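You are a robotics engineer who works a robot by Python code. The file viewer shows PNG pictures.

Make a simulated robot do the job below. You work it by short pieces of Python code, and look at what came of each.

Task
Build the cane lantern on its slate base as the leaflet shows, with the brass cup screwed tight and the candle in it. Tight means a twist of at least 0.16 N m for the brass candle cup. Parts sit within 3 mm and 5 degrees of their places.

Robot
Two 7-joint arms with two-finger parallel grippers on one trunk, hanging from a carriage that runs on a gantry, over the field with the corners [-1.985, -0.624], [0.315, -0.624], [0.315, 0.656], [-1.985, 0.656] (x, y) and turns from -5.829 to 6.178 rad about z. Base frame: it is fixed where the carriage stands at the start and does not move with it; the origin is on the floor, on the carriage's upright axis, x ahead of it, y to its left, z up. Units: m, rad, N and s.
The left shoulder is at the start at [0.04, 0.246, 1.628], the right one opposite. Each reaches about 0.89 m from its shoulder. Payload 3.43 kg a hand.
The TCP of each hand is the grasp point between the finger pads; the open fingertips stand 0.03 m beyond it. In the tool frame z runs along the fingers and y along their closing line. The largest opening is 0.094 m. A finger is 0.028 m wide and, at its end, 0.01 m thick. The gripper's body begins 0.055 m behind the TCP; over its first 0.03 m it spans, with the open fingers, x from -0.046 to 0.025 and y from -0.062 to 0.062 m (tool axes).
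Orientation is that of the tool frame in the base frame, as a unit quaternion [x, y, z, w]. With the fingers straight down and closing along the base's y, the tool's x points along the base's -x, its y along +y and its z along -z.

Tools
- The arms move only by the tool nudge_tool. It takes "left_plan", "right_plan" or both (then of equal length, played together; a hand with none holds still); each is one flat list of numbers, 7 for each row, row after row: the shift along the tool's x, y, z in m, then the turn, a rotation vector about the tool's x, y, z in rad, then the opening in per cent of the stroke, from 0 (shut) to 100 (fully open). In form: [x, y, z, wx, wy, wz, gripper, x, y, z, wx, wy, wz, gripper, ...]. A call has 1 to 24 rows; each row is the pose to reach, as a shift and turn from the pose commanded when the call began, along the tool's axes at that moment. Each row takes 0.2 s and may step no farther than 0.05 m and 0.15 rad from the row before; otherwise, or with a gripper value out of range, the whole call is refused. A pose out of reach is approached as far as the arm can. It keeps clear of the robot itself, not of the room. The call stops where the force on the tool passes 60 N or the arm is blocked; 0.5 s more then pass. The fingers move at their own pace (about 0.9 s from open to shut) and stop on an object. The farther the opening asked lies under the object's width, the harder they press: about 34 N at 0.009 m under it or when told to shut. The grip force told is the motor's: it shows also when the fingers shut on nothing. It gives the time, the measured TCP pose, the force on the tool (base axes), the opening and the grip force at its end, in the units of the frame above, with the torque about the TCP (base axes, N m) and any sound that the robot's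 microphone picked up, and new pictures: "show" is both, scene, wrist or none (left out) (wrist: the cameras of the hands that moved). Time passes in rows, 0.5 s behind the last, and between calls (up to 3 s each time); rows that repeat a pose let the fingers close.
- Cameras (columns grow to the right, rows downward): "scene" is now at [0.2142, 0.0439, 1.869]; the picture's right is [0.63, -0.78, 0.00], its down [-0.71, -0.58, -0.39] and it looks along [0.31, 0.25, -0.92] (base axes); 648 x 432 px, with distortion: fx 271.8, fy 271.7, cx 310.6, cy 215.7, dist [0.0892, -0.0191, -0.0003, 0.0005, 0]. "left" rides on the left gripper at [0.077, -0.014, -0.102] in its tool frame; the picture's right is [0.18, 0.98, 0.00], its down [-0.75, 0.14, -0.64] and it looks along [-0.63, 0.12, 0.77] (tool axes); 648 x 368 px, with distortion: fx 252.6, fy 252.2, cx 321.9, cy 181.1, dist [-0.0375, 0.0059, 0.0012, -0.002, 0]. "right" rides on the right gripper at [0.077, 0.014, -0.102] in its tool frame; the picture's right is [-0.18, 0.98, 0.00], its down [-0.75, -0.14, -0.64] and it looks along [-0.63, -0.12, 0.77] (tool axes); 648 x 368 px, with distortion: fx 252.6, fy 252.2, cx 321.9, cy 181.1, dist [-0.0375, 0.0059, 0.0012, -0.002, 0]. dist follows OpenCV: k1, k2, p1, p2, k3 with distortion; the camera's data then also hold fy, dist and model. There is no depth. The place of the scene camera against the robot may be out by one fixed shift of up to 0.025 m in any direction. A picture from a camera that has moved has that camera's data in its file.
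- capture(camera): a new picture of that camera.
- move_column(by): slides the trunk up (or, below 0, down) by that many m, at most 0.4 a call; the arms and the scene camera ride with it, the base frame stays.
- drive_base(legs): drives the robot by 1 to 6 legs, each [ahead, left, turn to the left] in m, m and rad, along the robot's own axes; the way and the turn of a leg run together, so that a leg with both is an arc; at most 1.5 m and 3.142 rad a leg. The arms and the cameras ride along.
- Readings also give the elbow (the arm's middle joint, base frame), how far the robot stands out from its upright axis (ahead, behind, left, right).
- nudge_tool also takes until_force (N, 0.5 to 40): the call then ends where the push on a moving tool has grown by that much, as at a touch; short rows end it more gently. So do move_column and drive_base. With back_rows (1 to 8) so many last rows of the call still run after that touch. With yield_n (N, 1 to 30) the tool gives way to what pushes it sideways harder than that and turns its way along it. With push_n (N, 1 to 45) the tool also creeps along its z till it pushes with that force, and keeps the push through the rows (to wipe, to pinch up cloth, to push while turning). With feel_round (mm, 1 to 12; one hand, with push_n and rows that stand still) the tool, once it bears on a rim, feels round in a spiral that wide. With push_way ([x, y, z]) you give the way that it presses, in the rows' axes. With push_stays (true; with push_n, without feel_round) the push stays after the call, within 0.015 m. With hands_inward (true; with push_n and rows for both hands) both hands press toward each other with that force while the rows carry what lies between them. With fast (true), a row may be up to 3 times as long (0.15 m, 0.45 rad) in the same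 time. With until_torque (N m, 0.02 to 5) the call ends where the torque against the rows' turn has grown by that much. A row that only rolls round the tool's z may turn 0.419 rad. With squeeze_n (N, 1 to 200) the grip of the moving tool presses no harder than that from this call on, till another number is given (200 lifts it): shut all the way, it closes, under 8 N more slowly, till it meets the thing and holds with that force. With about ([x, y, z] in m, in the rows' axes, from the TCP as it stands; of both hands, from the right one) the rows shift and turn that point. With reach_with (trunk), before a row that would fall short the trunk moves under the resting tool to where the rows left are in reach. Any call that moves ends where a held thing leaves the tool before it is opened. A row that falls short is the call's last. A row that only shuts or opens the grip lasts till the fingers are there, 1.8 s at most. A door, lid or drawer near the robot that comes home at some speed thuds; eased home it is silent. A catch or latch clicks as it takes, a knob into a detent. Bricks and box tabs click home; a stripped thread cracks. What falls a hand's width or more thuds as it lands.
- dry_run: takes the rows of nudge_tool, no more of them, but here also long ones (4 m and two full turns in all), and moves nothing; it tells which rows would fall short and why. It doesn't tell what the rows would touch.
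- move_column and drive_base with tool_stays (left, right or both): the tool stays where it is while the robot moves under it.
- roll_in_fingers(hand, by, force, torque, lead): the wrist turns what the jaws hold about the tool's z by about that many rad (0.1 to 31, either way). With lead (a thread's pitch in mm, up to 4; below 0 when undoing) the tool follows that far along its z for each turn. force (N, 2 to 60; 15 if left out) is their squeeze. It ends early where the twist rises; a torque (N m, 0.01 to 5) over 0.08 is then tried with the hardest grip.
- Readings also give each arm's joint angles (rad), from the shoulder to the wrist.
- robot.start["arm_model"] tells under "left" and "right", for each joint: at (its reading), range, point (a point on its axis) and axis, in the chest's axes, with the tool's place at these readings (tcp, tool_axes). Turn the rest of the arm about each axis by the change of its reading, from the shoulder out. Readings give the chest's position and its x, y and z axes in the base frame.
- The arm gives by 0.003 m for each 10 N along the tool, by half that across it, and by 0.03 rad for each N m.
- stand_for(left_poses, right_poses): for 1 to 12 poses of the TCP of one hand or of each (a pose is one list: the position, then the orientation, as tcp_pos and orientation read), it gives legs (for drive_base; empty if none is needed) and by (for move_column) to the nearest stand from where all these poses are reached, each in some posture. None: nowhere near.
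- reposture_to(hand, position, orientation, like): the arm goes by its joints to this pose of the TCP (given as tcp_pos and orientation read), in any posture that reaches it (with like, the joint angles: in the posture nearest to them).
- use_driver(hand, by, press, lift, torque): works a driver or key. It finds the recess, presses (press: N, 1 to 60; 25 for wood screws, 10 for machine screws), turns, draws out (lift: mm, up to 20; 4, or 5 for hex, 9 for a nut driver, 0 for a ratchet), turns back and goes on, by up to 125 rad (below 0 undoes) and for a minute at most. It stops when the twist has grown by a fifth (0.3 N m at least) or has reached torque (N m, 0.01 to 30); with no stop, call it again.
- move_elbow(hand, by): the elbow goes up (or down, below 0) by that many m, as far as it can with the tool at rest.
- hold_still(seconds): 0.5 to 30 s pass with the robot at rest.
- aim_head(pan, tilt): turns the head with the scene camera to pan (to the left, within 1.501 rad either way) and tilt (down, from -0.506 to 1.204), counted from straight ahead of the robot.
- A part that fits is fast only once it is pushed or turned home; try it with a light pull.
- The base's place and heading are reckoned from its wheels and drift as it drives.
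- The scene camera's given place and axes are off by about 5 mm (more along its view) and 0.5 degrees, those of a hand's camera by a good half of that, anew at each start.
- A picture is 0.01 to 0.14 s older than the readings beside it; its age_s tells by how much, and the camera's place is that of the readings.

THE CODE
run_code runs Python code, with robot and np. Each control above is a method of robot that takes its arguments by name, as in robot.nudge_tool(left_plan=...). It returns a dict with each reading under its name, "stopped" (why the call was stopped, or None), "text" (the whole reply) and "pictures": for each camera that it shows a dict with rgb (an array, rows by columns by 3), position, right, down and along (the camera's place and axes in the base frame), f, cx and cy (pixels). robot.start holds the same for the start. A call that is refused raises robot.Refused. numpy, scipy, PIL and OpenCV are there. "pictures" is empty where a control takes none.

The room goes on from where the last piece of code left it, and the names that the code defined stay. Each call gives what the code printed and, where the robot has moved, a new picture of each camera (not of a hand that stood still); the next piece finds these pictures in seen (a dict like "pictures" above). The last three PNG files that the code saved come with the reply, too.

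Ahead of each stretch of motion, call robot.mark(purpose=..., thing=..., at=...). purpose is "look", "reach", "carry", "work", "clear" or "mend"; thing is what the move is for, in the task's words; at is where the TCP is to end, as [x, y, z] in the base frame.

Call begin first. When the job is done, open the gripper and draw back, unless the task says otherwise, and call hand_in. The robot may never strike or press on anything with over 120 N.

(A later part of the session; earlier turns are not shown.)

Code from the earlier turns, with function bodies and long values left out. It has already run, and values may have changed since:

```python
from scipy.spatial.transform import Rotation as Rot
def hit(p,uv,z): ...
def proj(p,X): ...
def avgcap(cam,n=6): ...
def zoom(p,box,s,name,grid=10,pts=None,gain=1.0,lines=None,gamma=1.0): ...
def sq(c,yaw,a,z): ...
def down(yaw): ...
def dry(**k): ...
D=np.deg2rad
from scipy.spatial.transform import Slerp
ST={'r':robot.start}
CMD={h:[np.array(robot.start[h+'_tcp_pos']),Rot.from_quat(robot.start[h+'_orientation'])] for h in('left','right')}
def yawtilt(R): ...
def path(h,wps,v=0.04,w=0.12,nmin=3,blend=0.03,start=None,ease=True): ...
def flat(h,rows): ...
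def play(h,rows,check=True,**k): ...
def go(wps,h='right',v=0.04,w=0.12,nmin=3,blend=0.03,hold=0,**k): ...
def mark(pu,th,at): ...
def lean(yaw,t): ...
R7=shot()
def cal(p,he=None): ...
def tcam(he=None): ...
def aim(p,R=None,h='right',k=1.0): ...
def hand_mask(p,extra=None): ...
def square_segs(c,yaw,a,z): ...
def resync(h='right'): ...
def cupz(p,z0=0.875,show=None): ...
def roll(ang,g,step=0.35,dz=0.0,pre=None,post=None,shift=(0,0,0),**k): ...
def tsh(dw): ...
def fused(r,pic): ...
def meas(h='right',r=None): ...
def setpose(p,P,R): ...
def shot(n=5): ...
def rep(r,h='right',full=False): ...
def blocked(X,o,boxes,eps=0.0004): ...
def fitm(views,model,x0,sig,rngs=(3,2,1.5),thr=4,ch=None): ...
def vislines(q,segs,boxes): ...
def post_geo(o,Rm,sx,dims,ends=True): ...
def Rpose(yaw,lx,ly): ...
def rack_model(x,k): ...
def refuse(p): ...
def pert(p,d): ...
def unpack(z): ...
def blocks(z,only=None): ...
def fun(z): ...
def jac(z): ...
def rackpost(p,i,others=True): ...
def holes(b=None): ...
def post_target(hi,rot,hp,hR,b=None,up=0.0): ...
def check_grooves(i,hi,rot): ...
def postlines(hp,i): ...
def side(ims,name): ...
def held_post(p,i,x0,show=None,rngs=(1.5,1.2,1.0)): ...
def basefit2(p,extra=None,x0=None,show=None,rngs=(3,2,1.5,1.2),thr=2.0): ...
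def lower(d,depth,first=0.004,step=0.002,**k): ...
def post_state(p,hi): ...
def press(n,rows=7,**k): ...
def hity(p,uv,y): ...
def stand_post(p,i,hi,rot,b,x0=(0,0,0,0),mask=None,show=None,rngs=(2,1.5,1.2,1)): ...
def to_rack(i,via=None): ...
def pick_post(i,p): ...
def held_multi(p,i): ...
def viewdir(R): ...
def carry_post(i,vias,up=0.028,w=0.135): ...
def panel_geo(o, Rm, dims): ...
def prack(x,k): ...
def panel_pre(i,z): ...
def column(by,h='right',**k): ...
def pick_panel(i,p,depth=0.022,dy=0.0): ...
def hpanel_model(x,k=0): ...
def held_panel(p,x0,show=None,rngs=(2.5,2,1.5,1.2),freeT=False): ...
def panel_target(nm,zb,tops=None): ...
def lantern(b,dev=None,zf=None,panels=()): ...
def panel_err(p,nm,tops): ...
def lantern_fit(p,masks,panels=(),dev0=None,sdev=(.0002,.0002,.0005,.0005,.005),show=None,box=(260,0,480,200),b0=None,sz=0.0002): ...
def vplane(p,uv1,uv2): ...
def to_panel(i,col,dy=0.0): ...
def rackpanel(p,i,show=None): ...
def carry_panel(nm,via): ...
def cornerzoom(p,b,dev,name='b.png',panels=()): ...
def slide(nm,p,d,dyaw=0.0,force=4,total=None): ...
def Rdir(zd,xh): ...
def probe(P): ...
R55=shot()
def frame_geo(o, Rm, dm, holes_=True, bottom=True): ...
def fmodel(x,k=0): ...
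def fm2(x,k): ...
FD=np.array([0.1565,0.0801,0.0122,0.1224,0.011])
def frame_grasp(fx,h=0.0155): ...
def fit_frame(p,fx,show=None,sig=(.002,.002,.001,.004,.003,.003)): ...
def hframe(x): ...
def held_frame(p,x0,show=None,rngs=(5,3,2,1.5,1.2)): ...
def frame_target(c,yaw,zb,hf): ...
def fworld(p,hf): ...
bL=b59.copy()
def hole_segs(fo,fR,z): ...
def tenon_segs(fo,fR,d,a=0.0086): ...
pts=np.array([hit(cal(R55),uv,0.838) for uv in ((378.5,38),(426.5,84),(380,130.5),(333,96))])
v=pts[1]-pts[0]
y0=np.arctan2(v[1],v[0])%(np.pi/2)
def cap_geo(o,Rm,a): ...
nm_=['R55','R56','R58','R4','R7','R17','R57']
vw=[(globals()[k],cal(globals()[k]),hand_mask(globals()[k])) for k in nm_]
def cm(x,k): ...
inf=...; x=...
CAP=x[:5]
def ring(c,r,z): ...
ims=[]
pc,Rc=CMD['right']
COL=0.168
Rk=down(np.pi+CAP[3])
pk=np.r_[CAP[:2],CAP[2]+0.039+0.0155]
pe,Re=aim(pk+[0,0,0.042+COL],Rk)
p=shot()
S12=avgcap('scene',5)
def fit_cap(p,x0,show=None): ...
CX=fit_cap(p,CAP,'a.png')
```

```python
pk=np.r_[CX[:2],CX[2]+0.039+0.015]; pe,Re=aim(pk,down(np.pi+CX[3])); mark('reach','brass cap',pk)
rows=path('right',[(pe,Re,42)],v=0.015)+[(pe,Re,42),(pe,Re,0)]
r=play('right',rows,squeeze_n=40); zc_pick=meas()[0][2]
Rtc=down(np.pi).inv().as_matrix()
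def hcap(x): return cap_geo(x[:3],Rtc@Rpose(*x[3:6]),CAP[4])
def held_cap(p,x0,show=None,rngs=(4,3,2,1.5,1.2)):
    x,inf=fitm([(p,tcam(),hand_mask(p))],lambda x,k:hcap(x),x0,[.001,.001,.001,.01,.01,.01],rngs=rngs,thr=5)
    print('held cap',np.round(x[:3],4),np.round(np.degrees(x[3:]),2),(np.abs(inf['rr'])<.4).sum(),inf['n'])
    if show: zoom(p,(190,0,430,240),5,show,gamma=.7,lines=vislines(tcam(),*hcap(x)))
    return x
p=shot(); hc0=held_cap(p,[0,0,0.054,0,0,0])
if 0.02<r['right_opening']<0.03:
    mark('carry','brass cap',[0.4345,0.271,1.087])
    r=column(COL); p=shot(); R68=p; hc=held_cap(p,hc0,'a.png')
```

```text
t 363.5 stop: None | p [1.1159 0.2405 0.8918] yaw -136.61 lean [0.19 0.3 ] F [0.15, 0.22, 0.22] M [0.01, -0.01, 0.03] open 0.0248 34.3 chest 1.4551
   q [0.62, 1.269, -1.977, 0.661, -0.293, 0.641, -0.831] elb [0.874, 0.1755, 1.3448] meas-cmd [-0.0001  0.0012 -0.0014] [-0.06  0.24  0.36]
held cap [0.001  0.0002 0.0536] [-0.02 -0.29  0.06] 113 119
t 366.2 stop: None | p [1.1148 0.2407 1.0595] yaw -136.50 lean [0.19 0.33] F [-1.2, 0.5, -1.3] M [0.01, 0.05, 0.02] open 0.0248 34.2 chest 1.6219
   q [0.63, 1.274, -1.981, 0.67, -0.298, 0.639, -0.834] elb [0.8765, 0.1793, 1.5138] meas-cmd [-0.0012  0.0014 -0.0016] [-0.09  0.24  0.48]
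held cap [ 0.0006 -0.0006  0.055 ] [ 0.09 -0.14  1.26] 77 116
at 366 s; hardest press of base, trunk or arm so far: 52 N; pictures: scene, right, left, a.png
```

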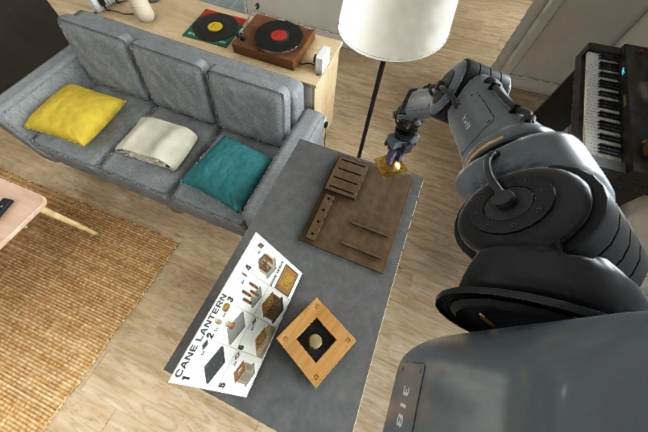

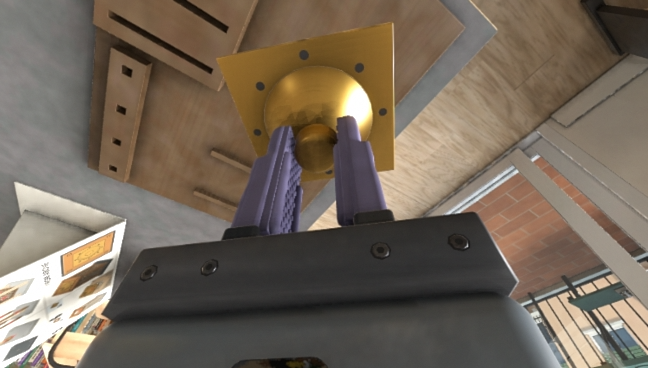

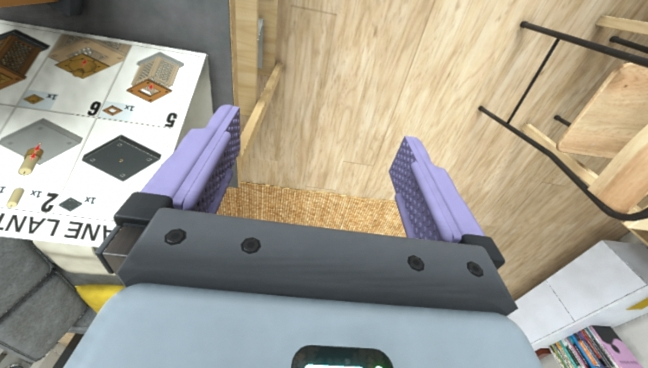

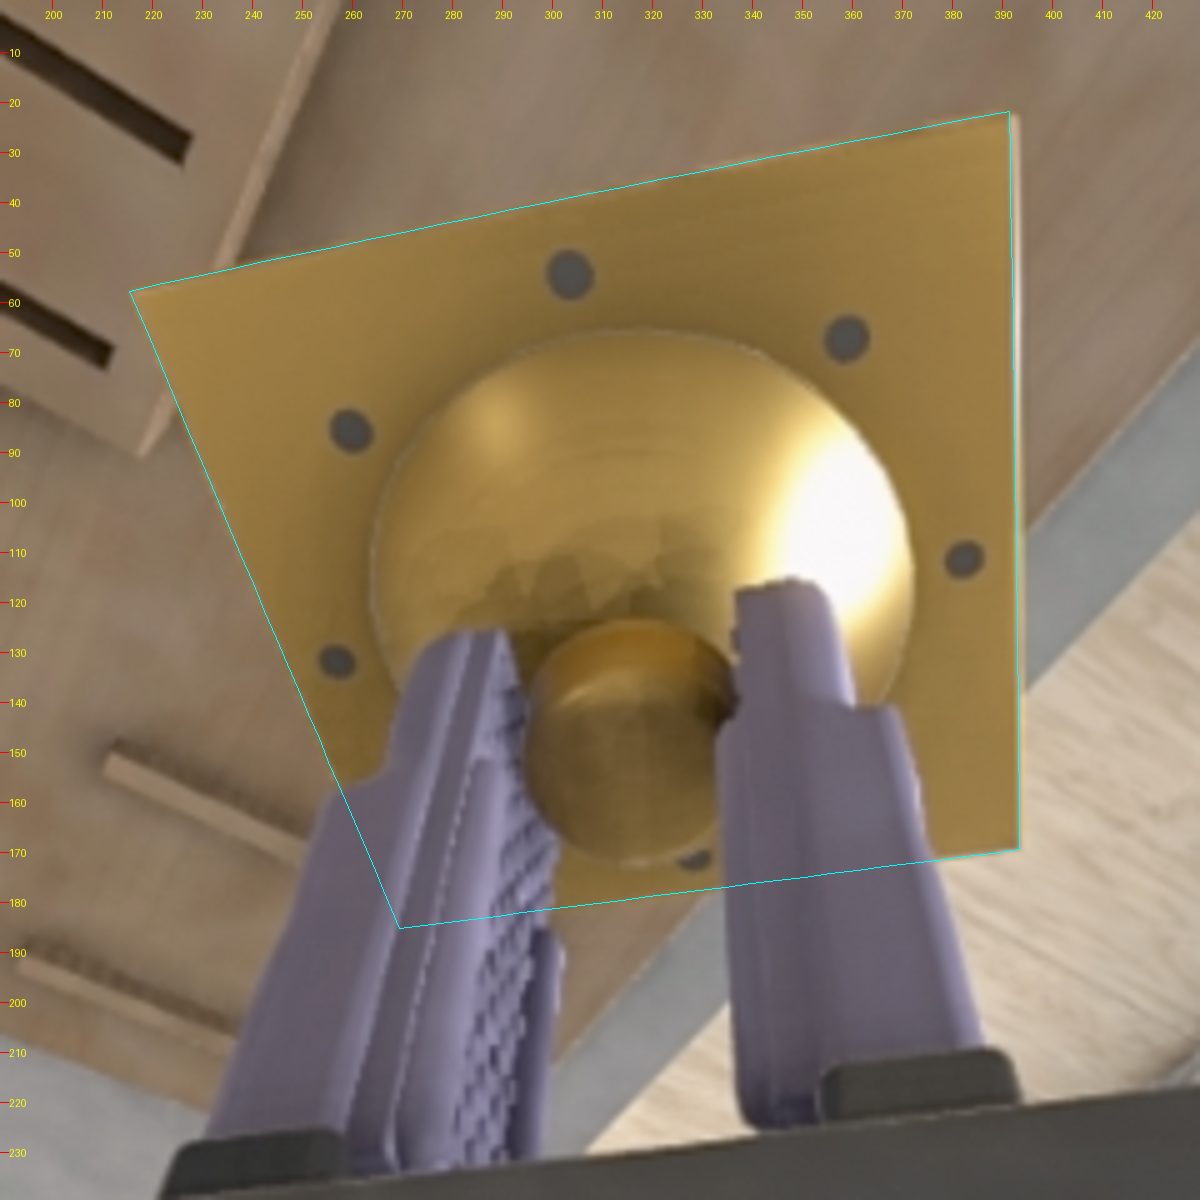

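```python
def cap_target(c,yaw,ztop,hc):
    Rf=Rot.from_euler('z',yaw); Rh=Rot.from_matrix(Rtc@Rpose(*hc[3:6])); Rt=Rf*Rh.inv()
    return np.r_[c,ztop]-Rt.apply(hc[:3]),Rt
hc=hc0.copy(); hc[4:]=0
pt,Rt=cap_target([0.4352,0.2706],D(66.7),1.0302+0.0105+0.008,hc); pe,Re=aim(pt,Rt); pc,Rc=CMD['right']; sl=Slerp([0,1],Rot.concatenate([Rc,Re]))
r=go([(np.r_[0.66,0.26,pe[2]+0.022],sl(0.75),0),(pe+[0.025,0,0.012],Re,0),(pe,Re,0)],v=0.04,blend=0.015)
p=shot(); R69=p
capm=[[tuple(u) for u in proj(tcam(),np.array([s[0] for s in hcap(hc)[0]]))]]
def fit_frame2(p,fx,masks,show=None,sig=(.002,.002,.001,.006,.003,.003)):
    x,inf=fitm([(p,cal(p),hand_mask(p,masks))],lambda x,k:fmodel(np.r_[x,FD]),fx[:6],sig,rngs=(4,3,2,1.5,1.2),thr=6)
    print('frame',np.round(x[:3],4),np.round(np.degrees(x[3:]),2),(np.abs(inf['rr'])<.4).sum(),inf['n'])
    return x
FL=fit_frame2(p,np.r_[0.435,0.2706,1.03,D(66.7),0,0],capm)
hc2=held_cap(p,hc,rngs=(2,1.5,1.2))
zoom(p,(130,0,490,250),4.3,'a.png',gamma=.8,lines=vislines(cal(p),*fmodel(np.r_[FL,FD]))+vislines(tcam(),*hcap(hc)))
P,R=p['tcp']
for h_ in (hc,hc2):
    co=P+R.apply(h_[:3]); cR=R.as_matrix()@Rtc@Rpose(*h_[3:6]); print('cap-frame mm',np.round((co-FL[:3])*1000,2),Rot.from_matrix(cR).as_euler('zyx',degrees=True))
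```

```text
t 370.6 stop: None | p [0.4354 0.2673 1.1051] yaw -113.87 lean [-0.06 -0.57] F [0.2, -0.4, -2.2] M [-0.04, -0.02, 0.02] open 0.0248 34.1 chest 1.6245
   q [0.956, 0.503, -1.957, 2.108, -1.237, -0.817, 0.405] elb [0.7022, 0.3643, 1.437] meas-cmd [-0.0005 -0.0011  0.0012] [ 0.39  0.13 -0.11]
frame [0.4355 0.2708 1.029 ] [66.54  0.   -0.29] 134 198
held cap [ 0.0006 -0.0005  0.0549] [-0.39  0.43  0.63] 93 120
cap-frame mm [ 0.49 -2.19 22.54] [66.113  -0.0585  0.5655]
cap-frame mm [-0.3  -2.21 21.17] [65.7338 -0.4626 -0.0887]
at 371 s; hardest press of base, trunk or arm so far: 52 N; pictures: scene, right, a.png
```

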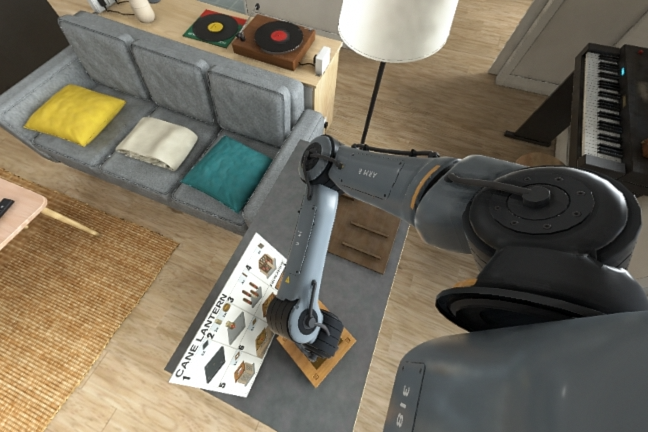

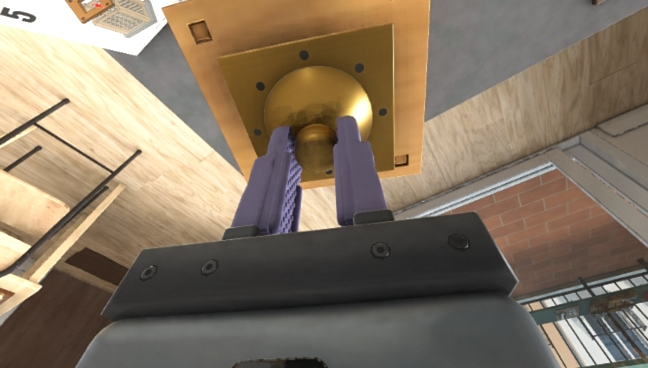

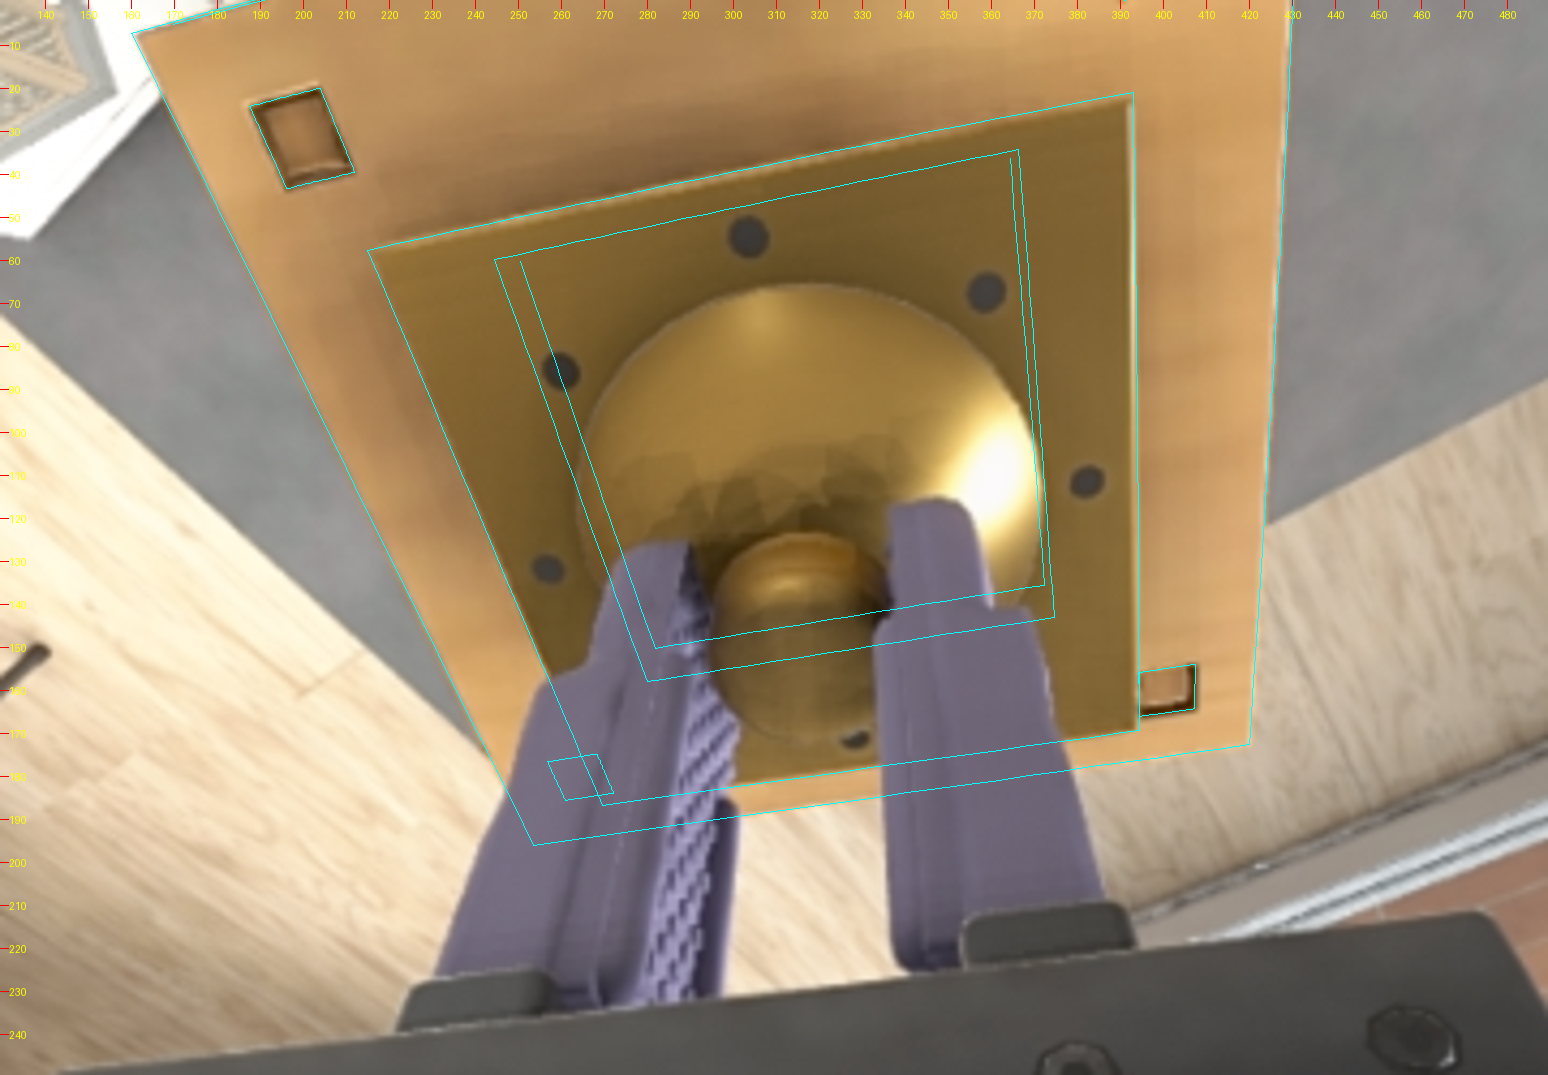

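```python
hcm=hc.copy(); hcm[:4]=0.7*hc[:4]+0.3*hc2[:4]
co=P+R.apply(hcm[:3])
pt,Rt=cap_target(FL[:2],FL[3],co[2],hcm); pe,Re=aim(pt,Rt)
mark('carry','brass cap',pt-[0,0,0.02])
zs=[0.002,0.005,0.008,0.0105,0.0125,0.0145,0.0165,0.018,0.0195,0.021,0.0225,0.024]
r=play('right',[(pe-[0,0,z],Re,0) for z in zs],until_force=4)
p=shot(); R70=p
FL2=fit_frame2(p,FL,capm); hc3=held_cap(p,hc,rngs=(2,1.5,1.2)); P,R=p['tcp']
for h_ in (hc,hc3):
    co=P+R.apply(h_[:3]); cR=R.as_matrix()@Rtc@Rpose(*h_[3:6]); print('cap-frame mm',np.round((co-FL2[:3])*1000,2),Rot.from_matrix(cR).as_euler('zyx',degrees=True))
zoom(p,(130,0,490,250),4.3,'a.png',gamma=.8,lines=vislines(cal(p),*fmodel(np.r_[FL2,FD])))
```

```text
t 373.3 stop: stopped in row 11 (right hand): the force on the tool changed by as much as was asked; the commanded pose now lies on the row's line, as far along as the tool got | p [0.4358 0.2695 1.0865] yaw -113.30 lean [0.14 0.2 ] F [-0.4, 0.1, -0.2] M [0.03, 0.01, 0.01] open 0.0248 34.4 chest 1.6243
   q [0.932, 0.515, -1.963, 2.047, -1.155, -0.81, 0.288] elb [0.7092, 0.3565, 1.4327] meas-cmd [ 0.0002 -0.0016  0.0066] [ 0.18  0.27 -0.08]
frame [0.4359 0.2702 1.0298] [66.63 -0.09  0.05] 185 253
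held cap [ 0.0003 -0.0004  0.055 ] [-0.05  0.29  0.25] 101 116
cap-frame mm [ 0.33 -0.06  3.17] [66.6882  0.1407 -0.2036]
cap-frame mm [-0.42 -0.41  1.76] [66.6516  0.0258 -0.5696]
at 373 s; hardest press of base, trunk or arm so far: 52 N; pictures: scene, right, a.png
```

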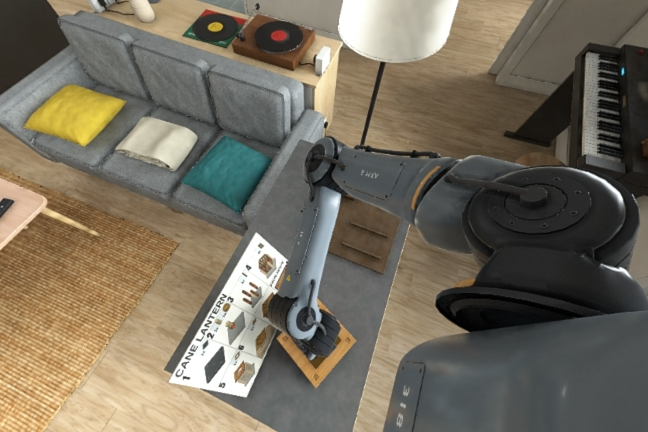

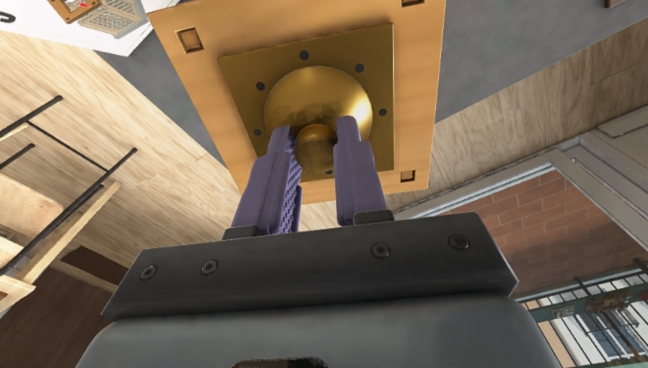

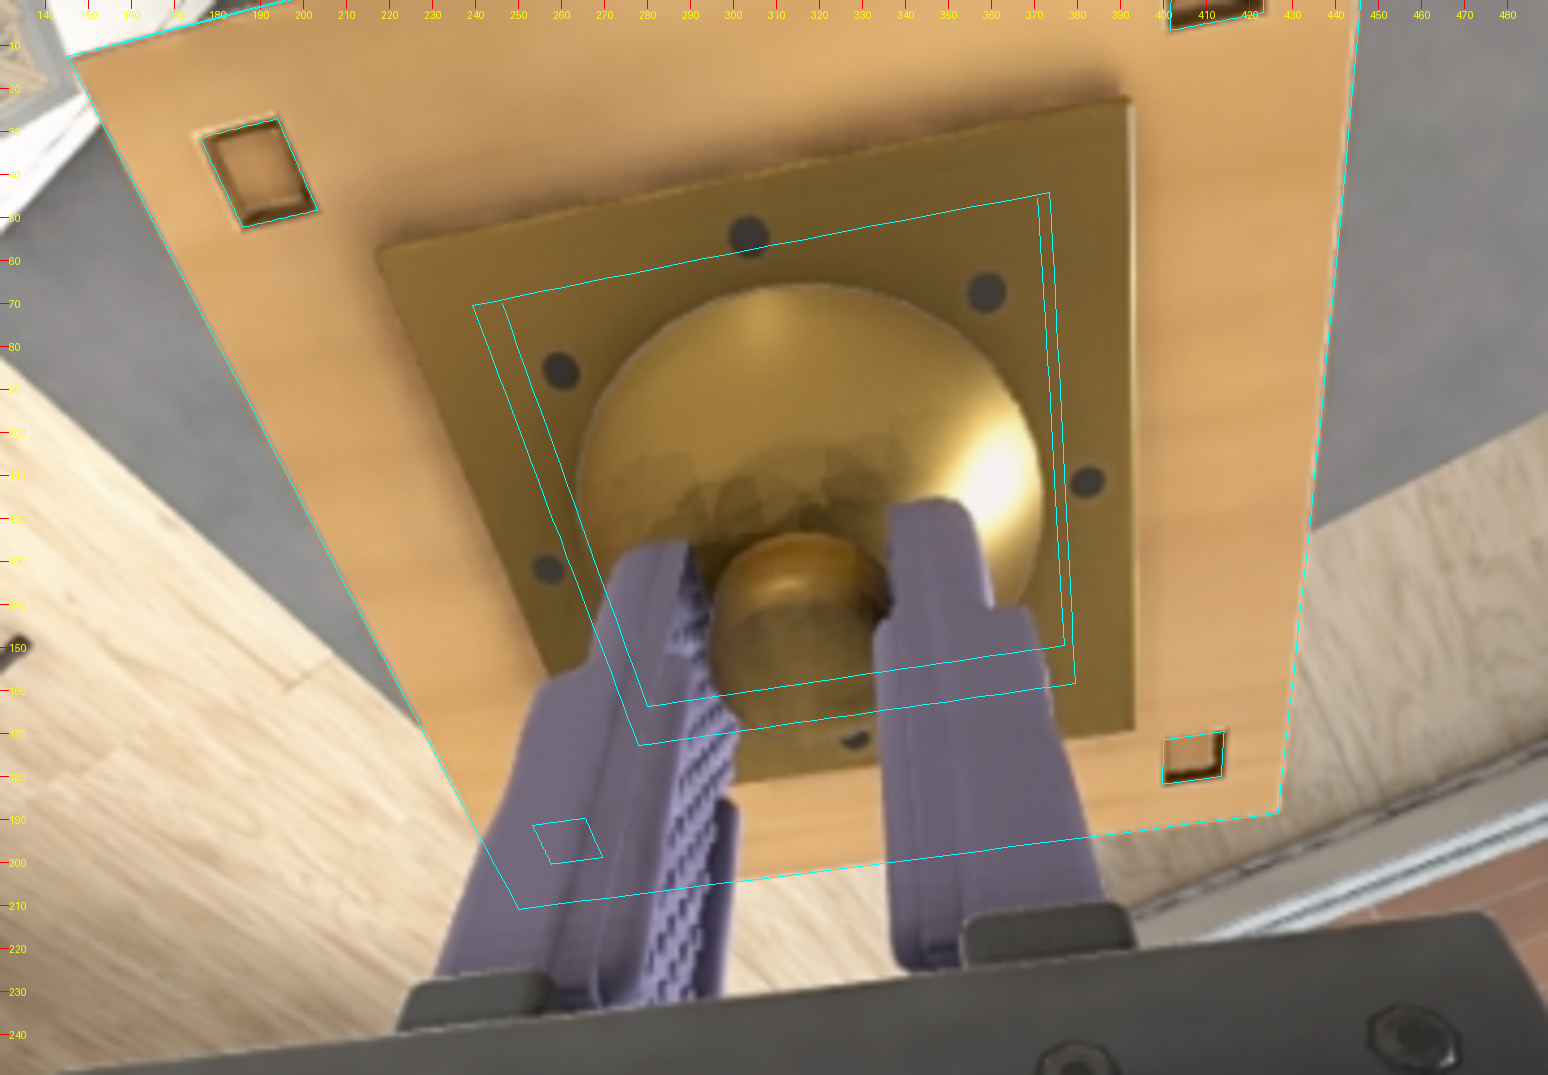

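```python
KP=np.array([np.r_[c[:2],z] for z,a in ((0.846,0.17),(1.03,0.157)) for c in sq(bL[:2],bL[3],a,0)]+[[0.435,0.27,1.07]])
for pos,yw_,t in (((0.62,0.28,1.17),225,0),((0.62,0.30,1.15),215,10),((0.63,0.33,1.15),215,15),((0.62,0.36,1.16),230,15),((0.62,0.32,1.15),225,20)):
    q=dict(p); setpose(q,np.array(pos),lean(D(yw_),D(t)))
    pc,Rc=CMD['right']; rows=path('right',[(pc+[0,0,0.04],Rc,70),(np.array(pos),lean(D(yw_),D(t)),100)],0.035,0.12,3,0.015)
    print(pos,yw_,t,np.round(proj(cal(q),KP)).astype(int).tolist(),dry(right_plan=flat('right',rows))[:80])
```

```text
(0.62, 0.28, 1.17) 225 0 [[265, 180], [205, 120], [277, 68], [331, 144], [245, 248], [161, 186], [251, 128], [328, 213], [241, 223]] every row is in reach
(0.62, 0.3, 1.15) 215 10 [[291, 162], [222, 114], [284, 48], [353, 117], [285, 236], [197, 196], [272, 132], [361, 197], [278, 222]] every row is in reach
(0.63, 0.33, 1.15) 215 15 [[300, 152], [233, 108], [297, 43], [362, 109], [299, 225], [218, 192], [294, 135], [373, 191], [297, 216]] every row is in reach
(0.62, 0.36, 1.16) 230 15 [[276, 146], [219, 89], [303, 42], [346, 118], [270, 219], [199, 173], [300, 131], [352, 195], [281, 209]] every row is in reach
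(0.62, 0.32, 1.15) 225 20 [[268, 128], [198, 71], [278, 9], [338, 92], [263, 205], [177, 164], [271, 111], [344, 176], [265, 197]] every row is in reach
at 373 s; hardest press of base, trunk or arm so far: 52 N; pictures: scene
```

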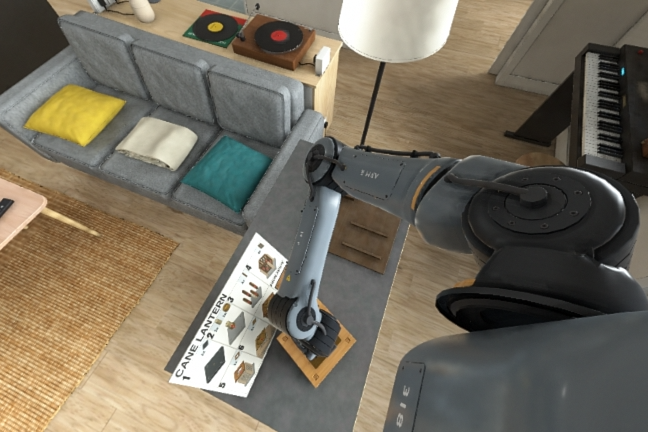

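```python
pos=np.array([0.66,0.33,1.15]); Rw=lean(D(205),D(18))
mark('clear','brass cap',pos)
pc,Rc=CMD['right']
rows=[(pc,Rc,45)]+path('right',[(pc+[0,0,0.05],Rc,75),(pos,Rw,100)],0.035,0.12,3,0.015)
rows=[(a,b_,max(g,45)) for a,b_,g in rows]
r=play('right',rows)
p=shot(); R71=p; S13=avgcap('scene',6)
zoom(p,(200,20,420,240),5.5,'a.png',gamma=.85); zoom(S13,(265,285,370,395),10,'b.png')
```

```text
t 376.5 stop: None | p [0.6592 0.3322 1.1499] yaw -154.51 lean [15.99  7.32] F [0.1, 0.6, -0.4] M [0.0, -0.04, -0.03] open 0.094 0.1 chest 1.6248
   q [1.133, 1.363, -1.894, 2.047, -0.873, -0.089, 0.091] elb [0.8917, 0.1983, 1.5739] meas-cmd [-0.0008  0.0022 -0.0001] [0.3  0.01 0.44]
at 376 s; hardest press of base, trunk or arm so far: 52 N; pictures: scene, right, a.png, b.png
```

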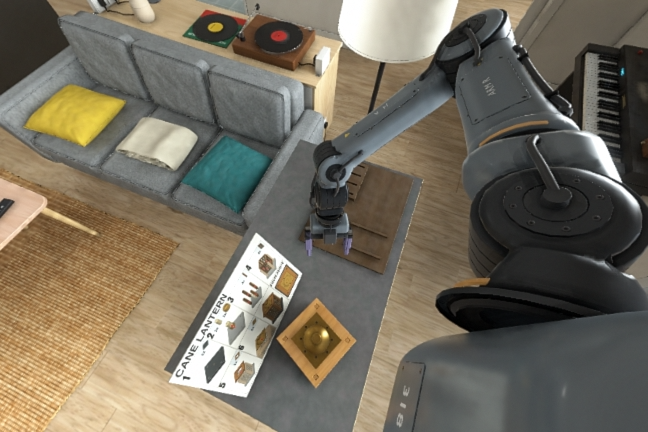

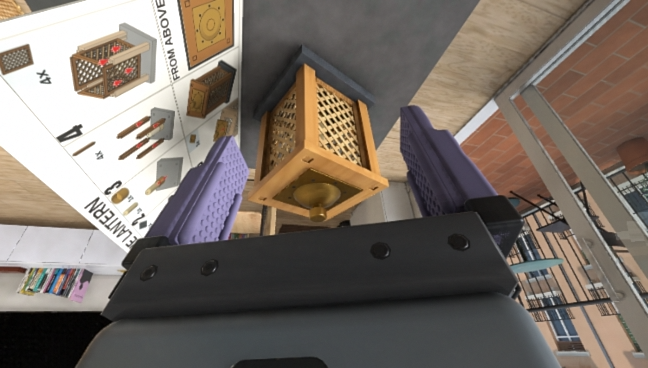

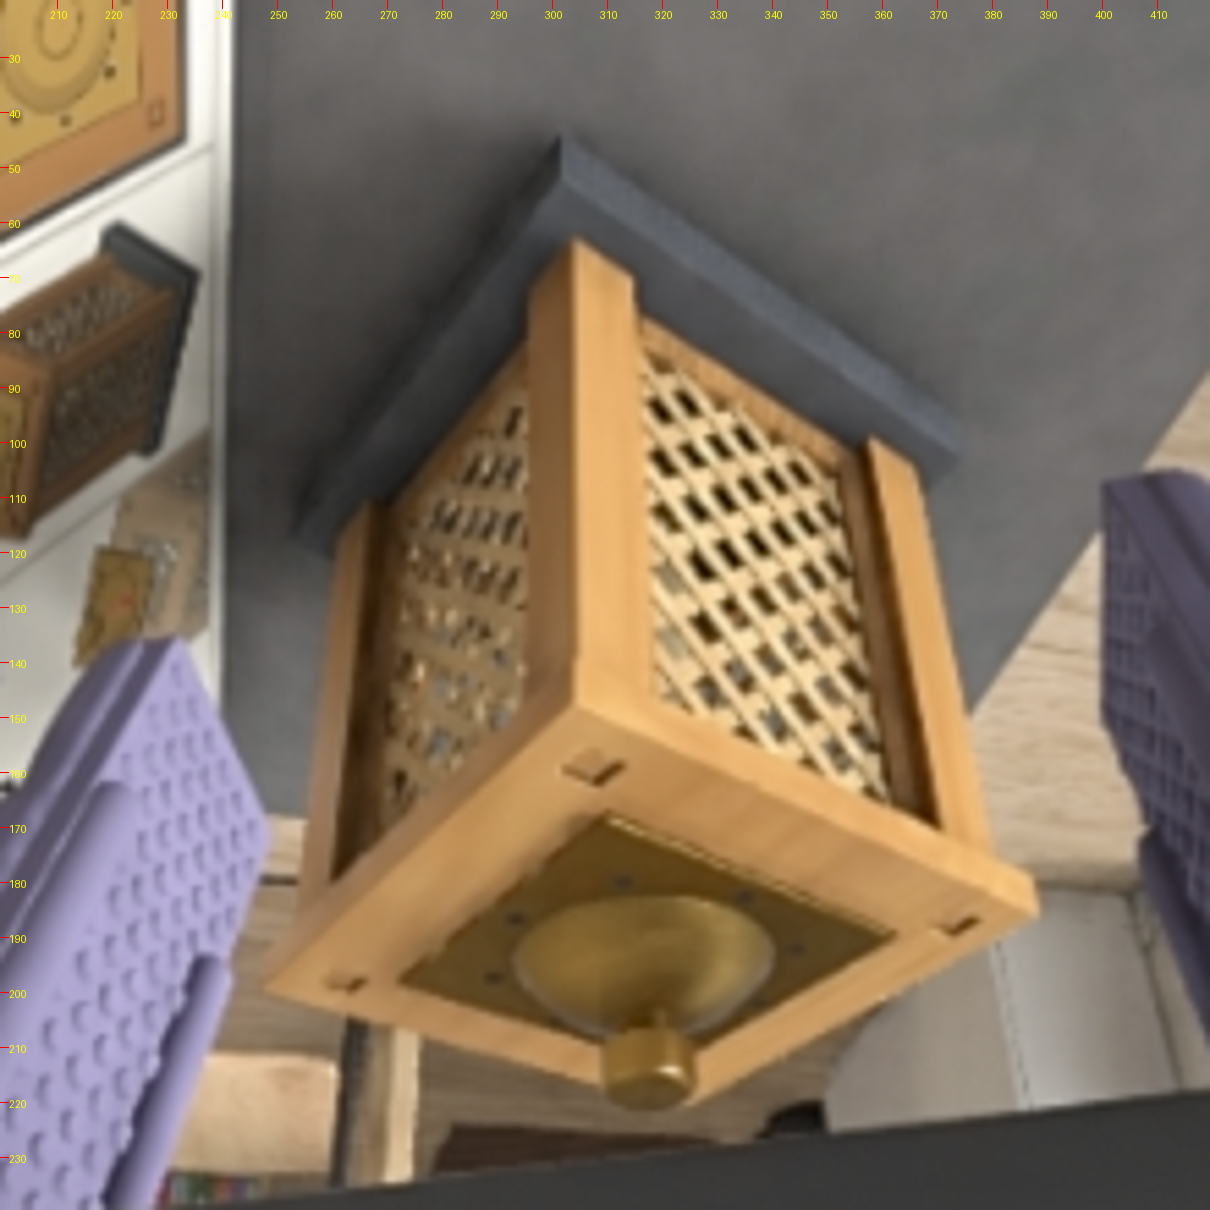

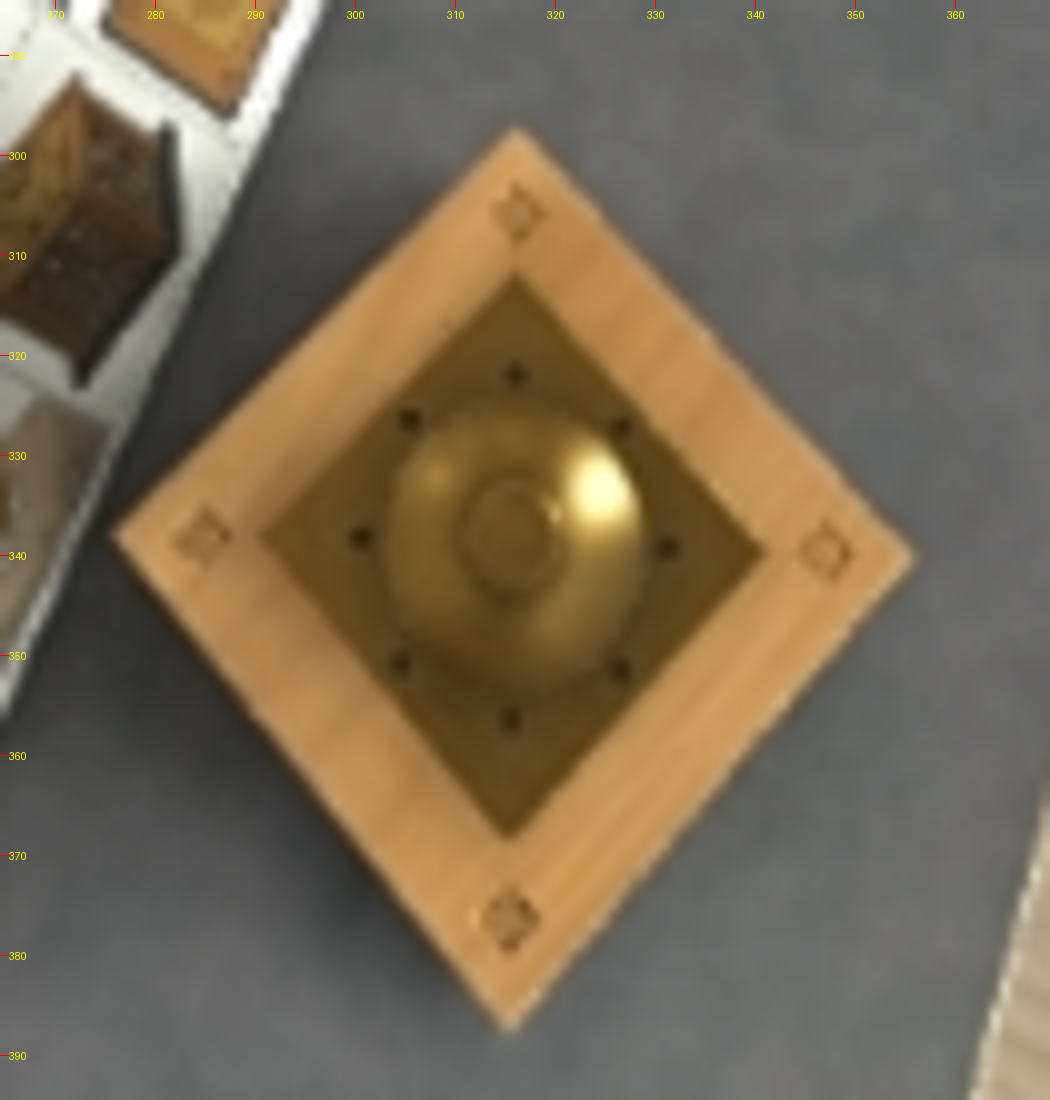

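```python
def full(x,k=0):
    b=bL.copy(); b[:4]=x[:4]; dv=np.zeros((4,5)); dv[:,2:4]=x[4:6]/0.175
    S,B=lantern(b,dv,panels=('W','S','N','E'))
    fo=np.r_[x[:2]+x[4:6],x[2]+x[6]]; Sf,Bf=frame_geo(fo,Rpose(x[3]+x[7],0,0),FD)
    Sc,Bc=cap_geo(fo+x[8:11],Rpose(x[3]+x[7]+x[11],0,0),CAP[4])
    Bc.append((Rpose(x[3],0,0),fo+x[8:11]-[0,0,0.004],np.array([.049,.049,.0035])))
    return S+square_segs(b[:2],b[3],b[6],b[2])*3+Sf+Sc,B+Bf+Bc
x0=np.r_[bL[:4],0,0,0.1835,0,0,0,0.0025,0]
vw=[(R71,cal(R71),hand_mask(R71))]
x,inf=fitm(vw,full,x0,[.002,.002,.001,.005,.002,.002,.002,.01,.002,.002,.002,.01],rngs=(2,1.5,1.2),thr=5)
print('base',np.round(x[:4],4)); print('frame off base mm',np.round(x[4:7]*1000,1),np.round(np.degrees(x[7]),2)); print('cap off frame mm',np.round(x[8:11]*1000,1),np.round(np.degrees(x[11]),2),inf['n'],inf['med'])
zoom(R71,(235,35,400,230),6,'a.png',gamma=.85,lines=vislines(cal(R71),*full(x)))
print(robot.capture(camera='scene')['text'][:50]); print(ST['r']['hardest press of base, trunk or arm so far'],ST['r']['stops so far'])
```

```text
base [ 0.4329  0.2712  0.8452 -0.4046]
frame off base mm [  0.9  -0.4 184.4] 0.01
cap off frame mm [-0.3  1.3  2.7] -0.42 1000 0.19805191369567038
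taken
52 N 1
at 376 s; hardest press of base, trunk or arm so far: 52 N; pictures: a.png
```

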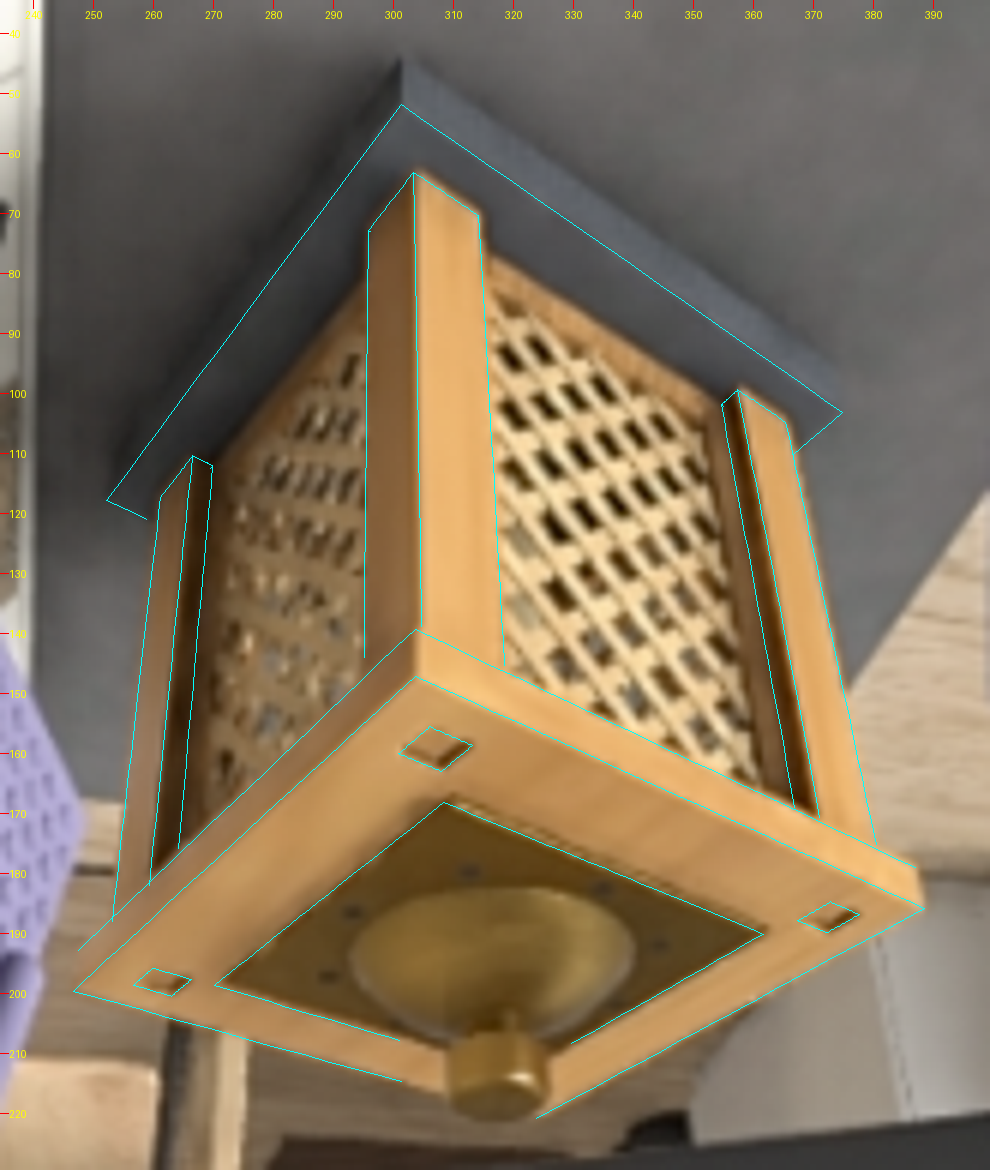

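Request:
hand_in()

```text
Handed in.
```

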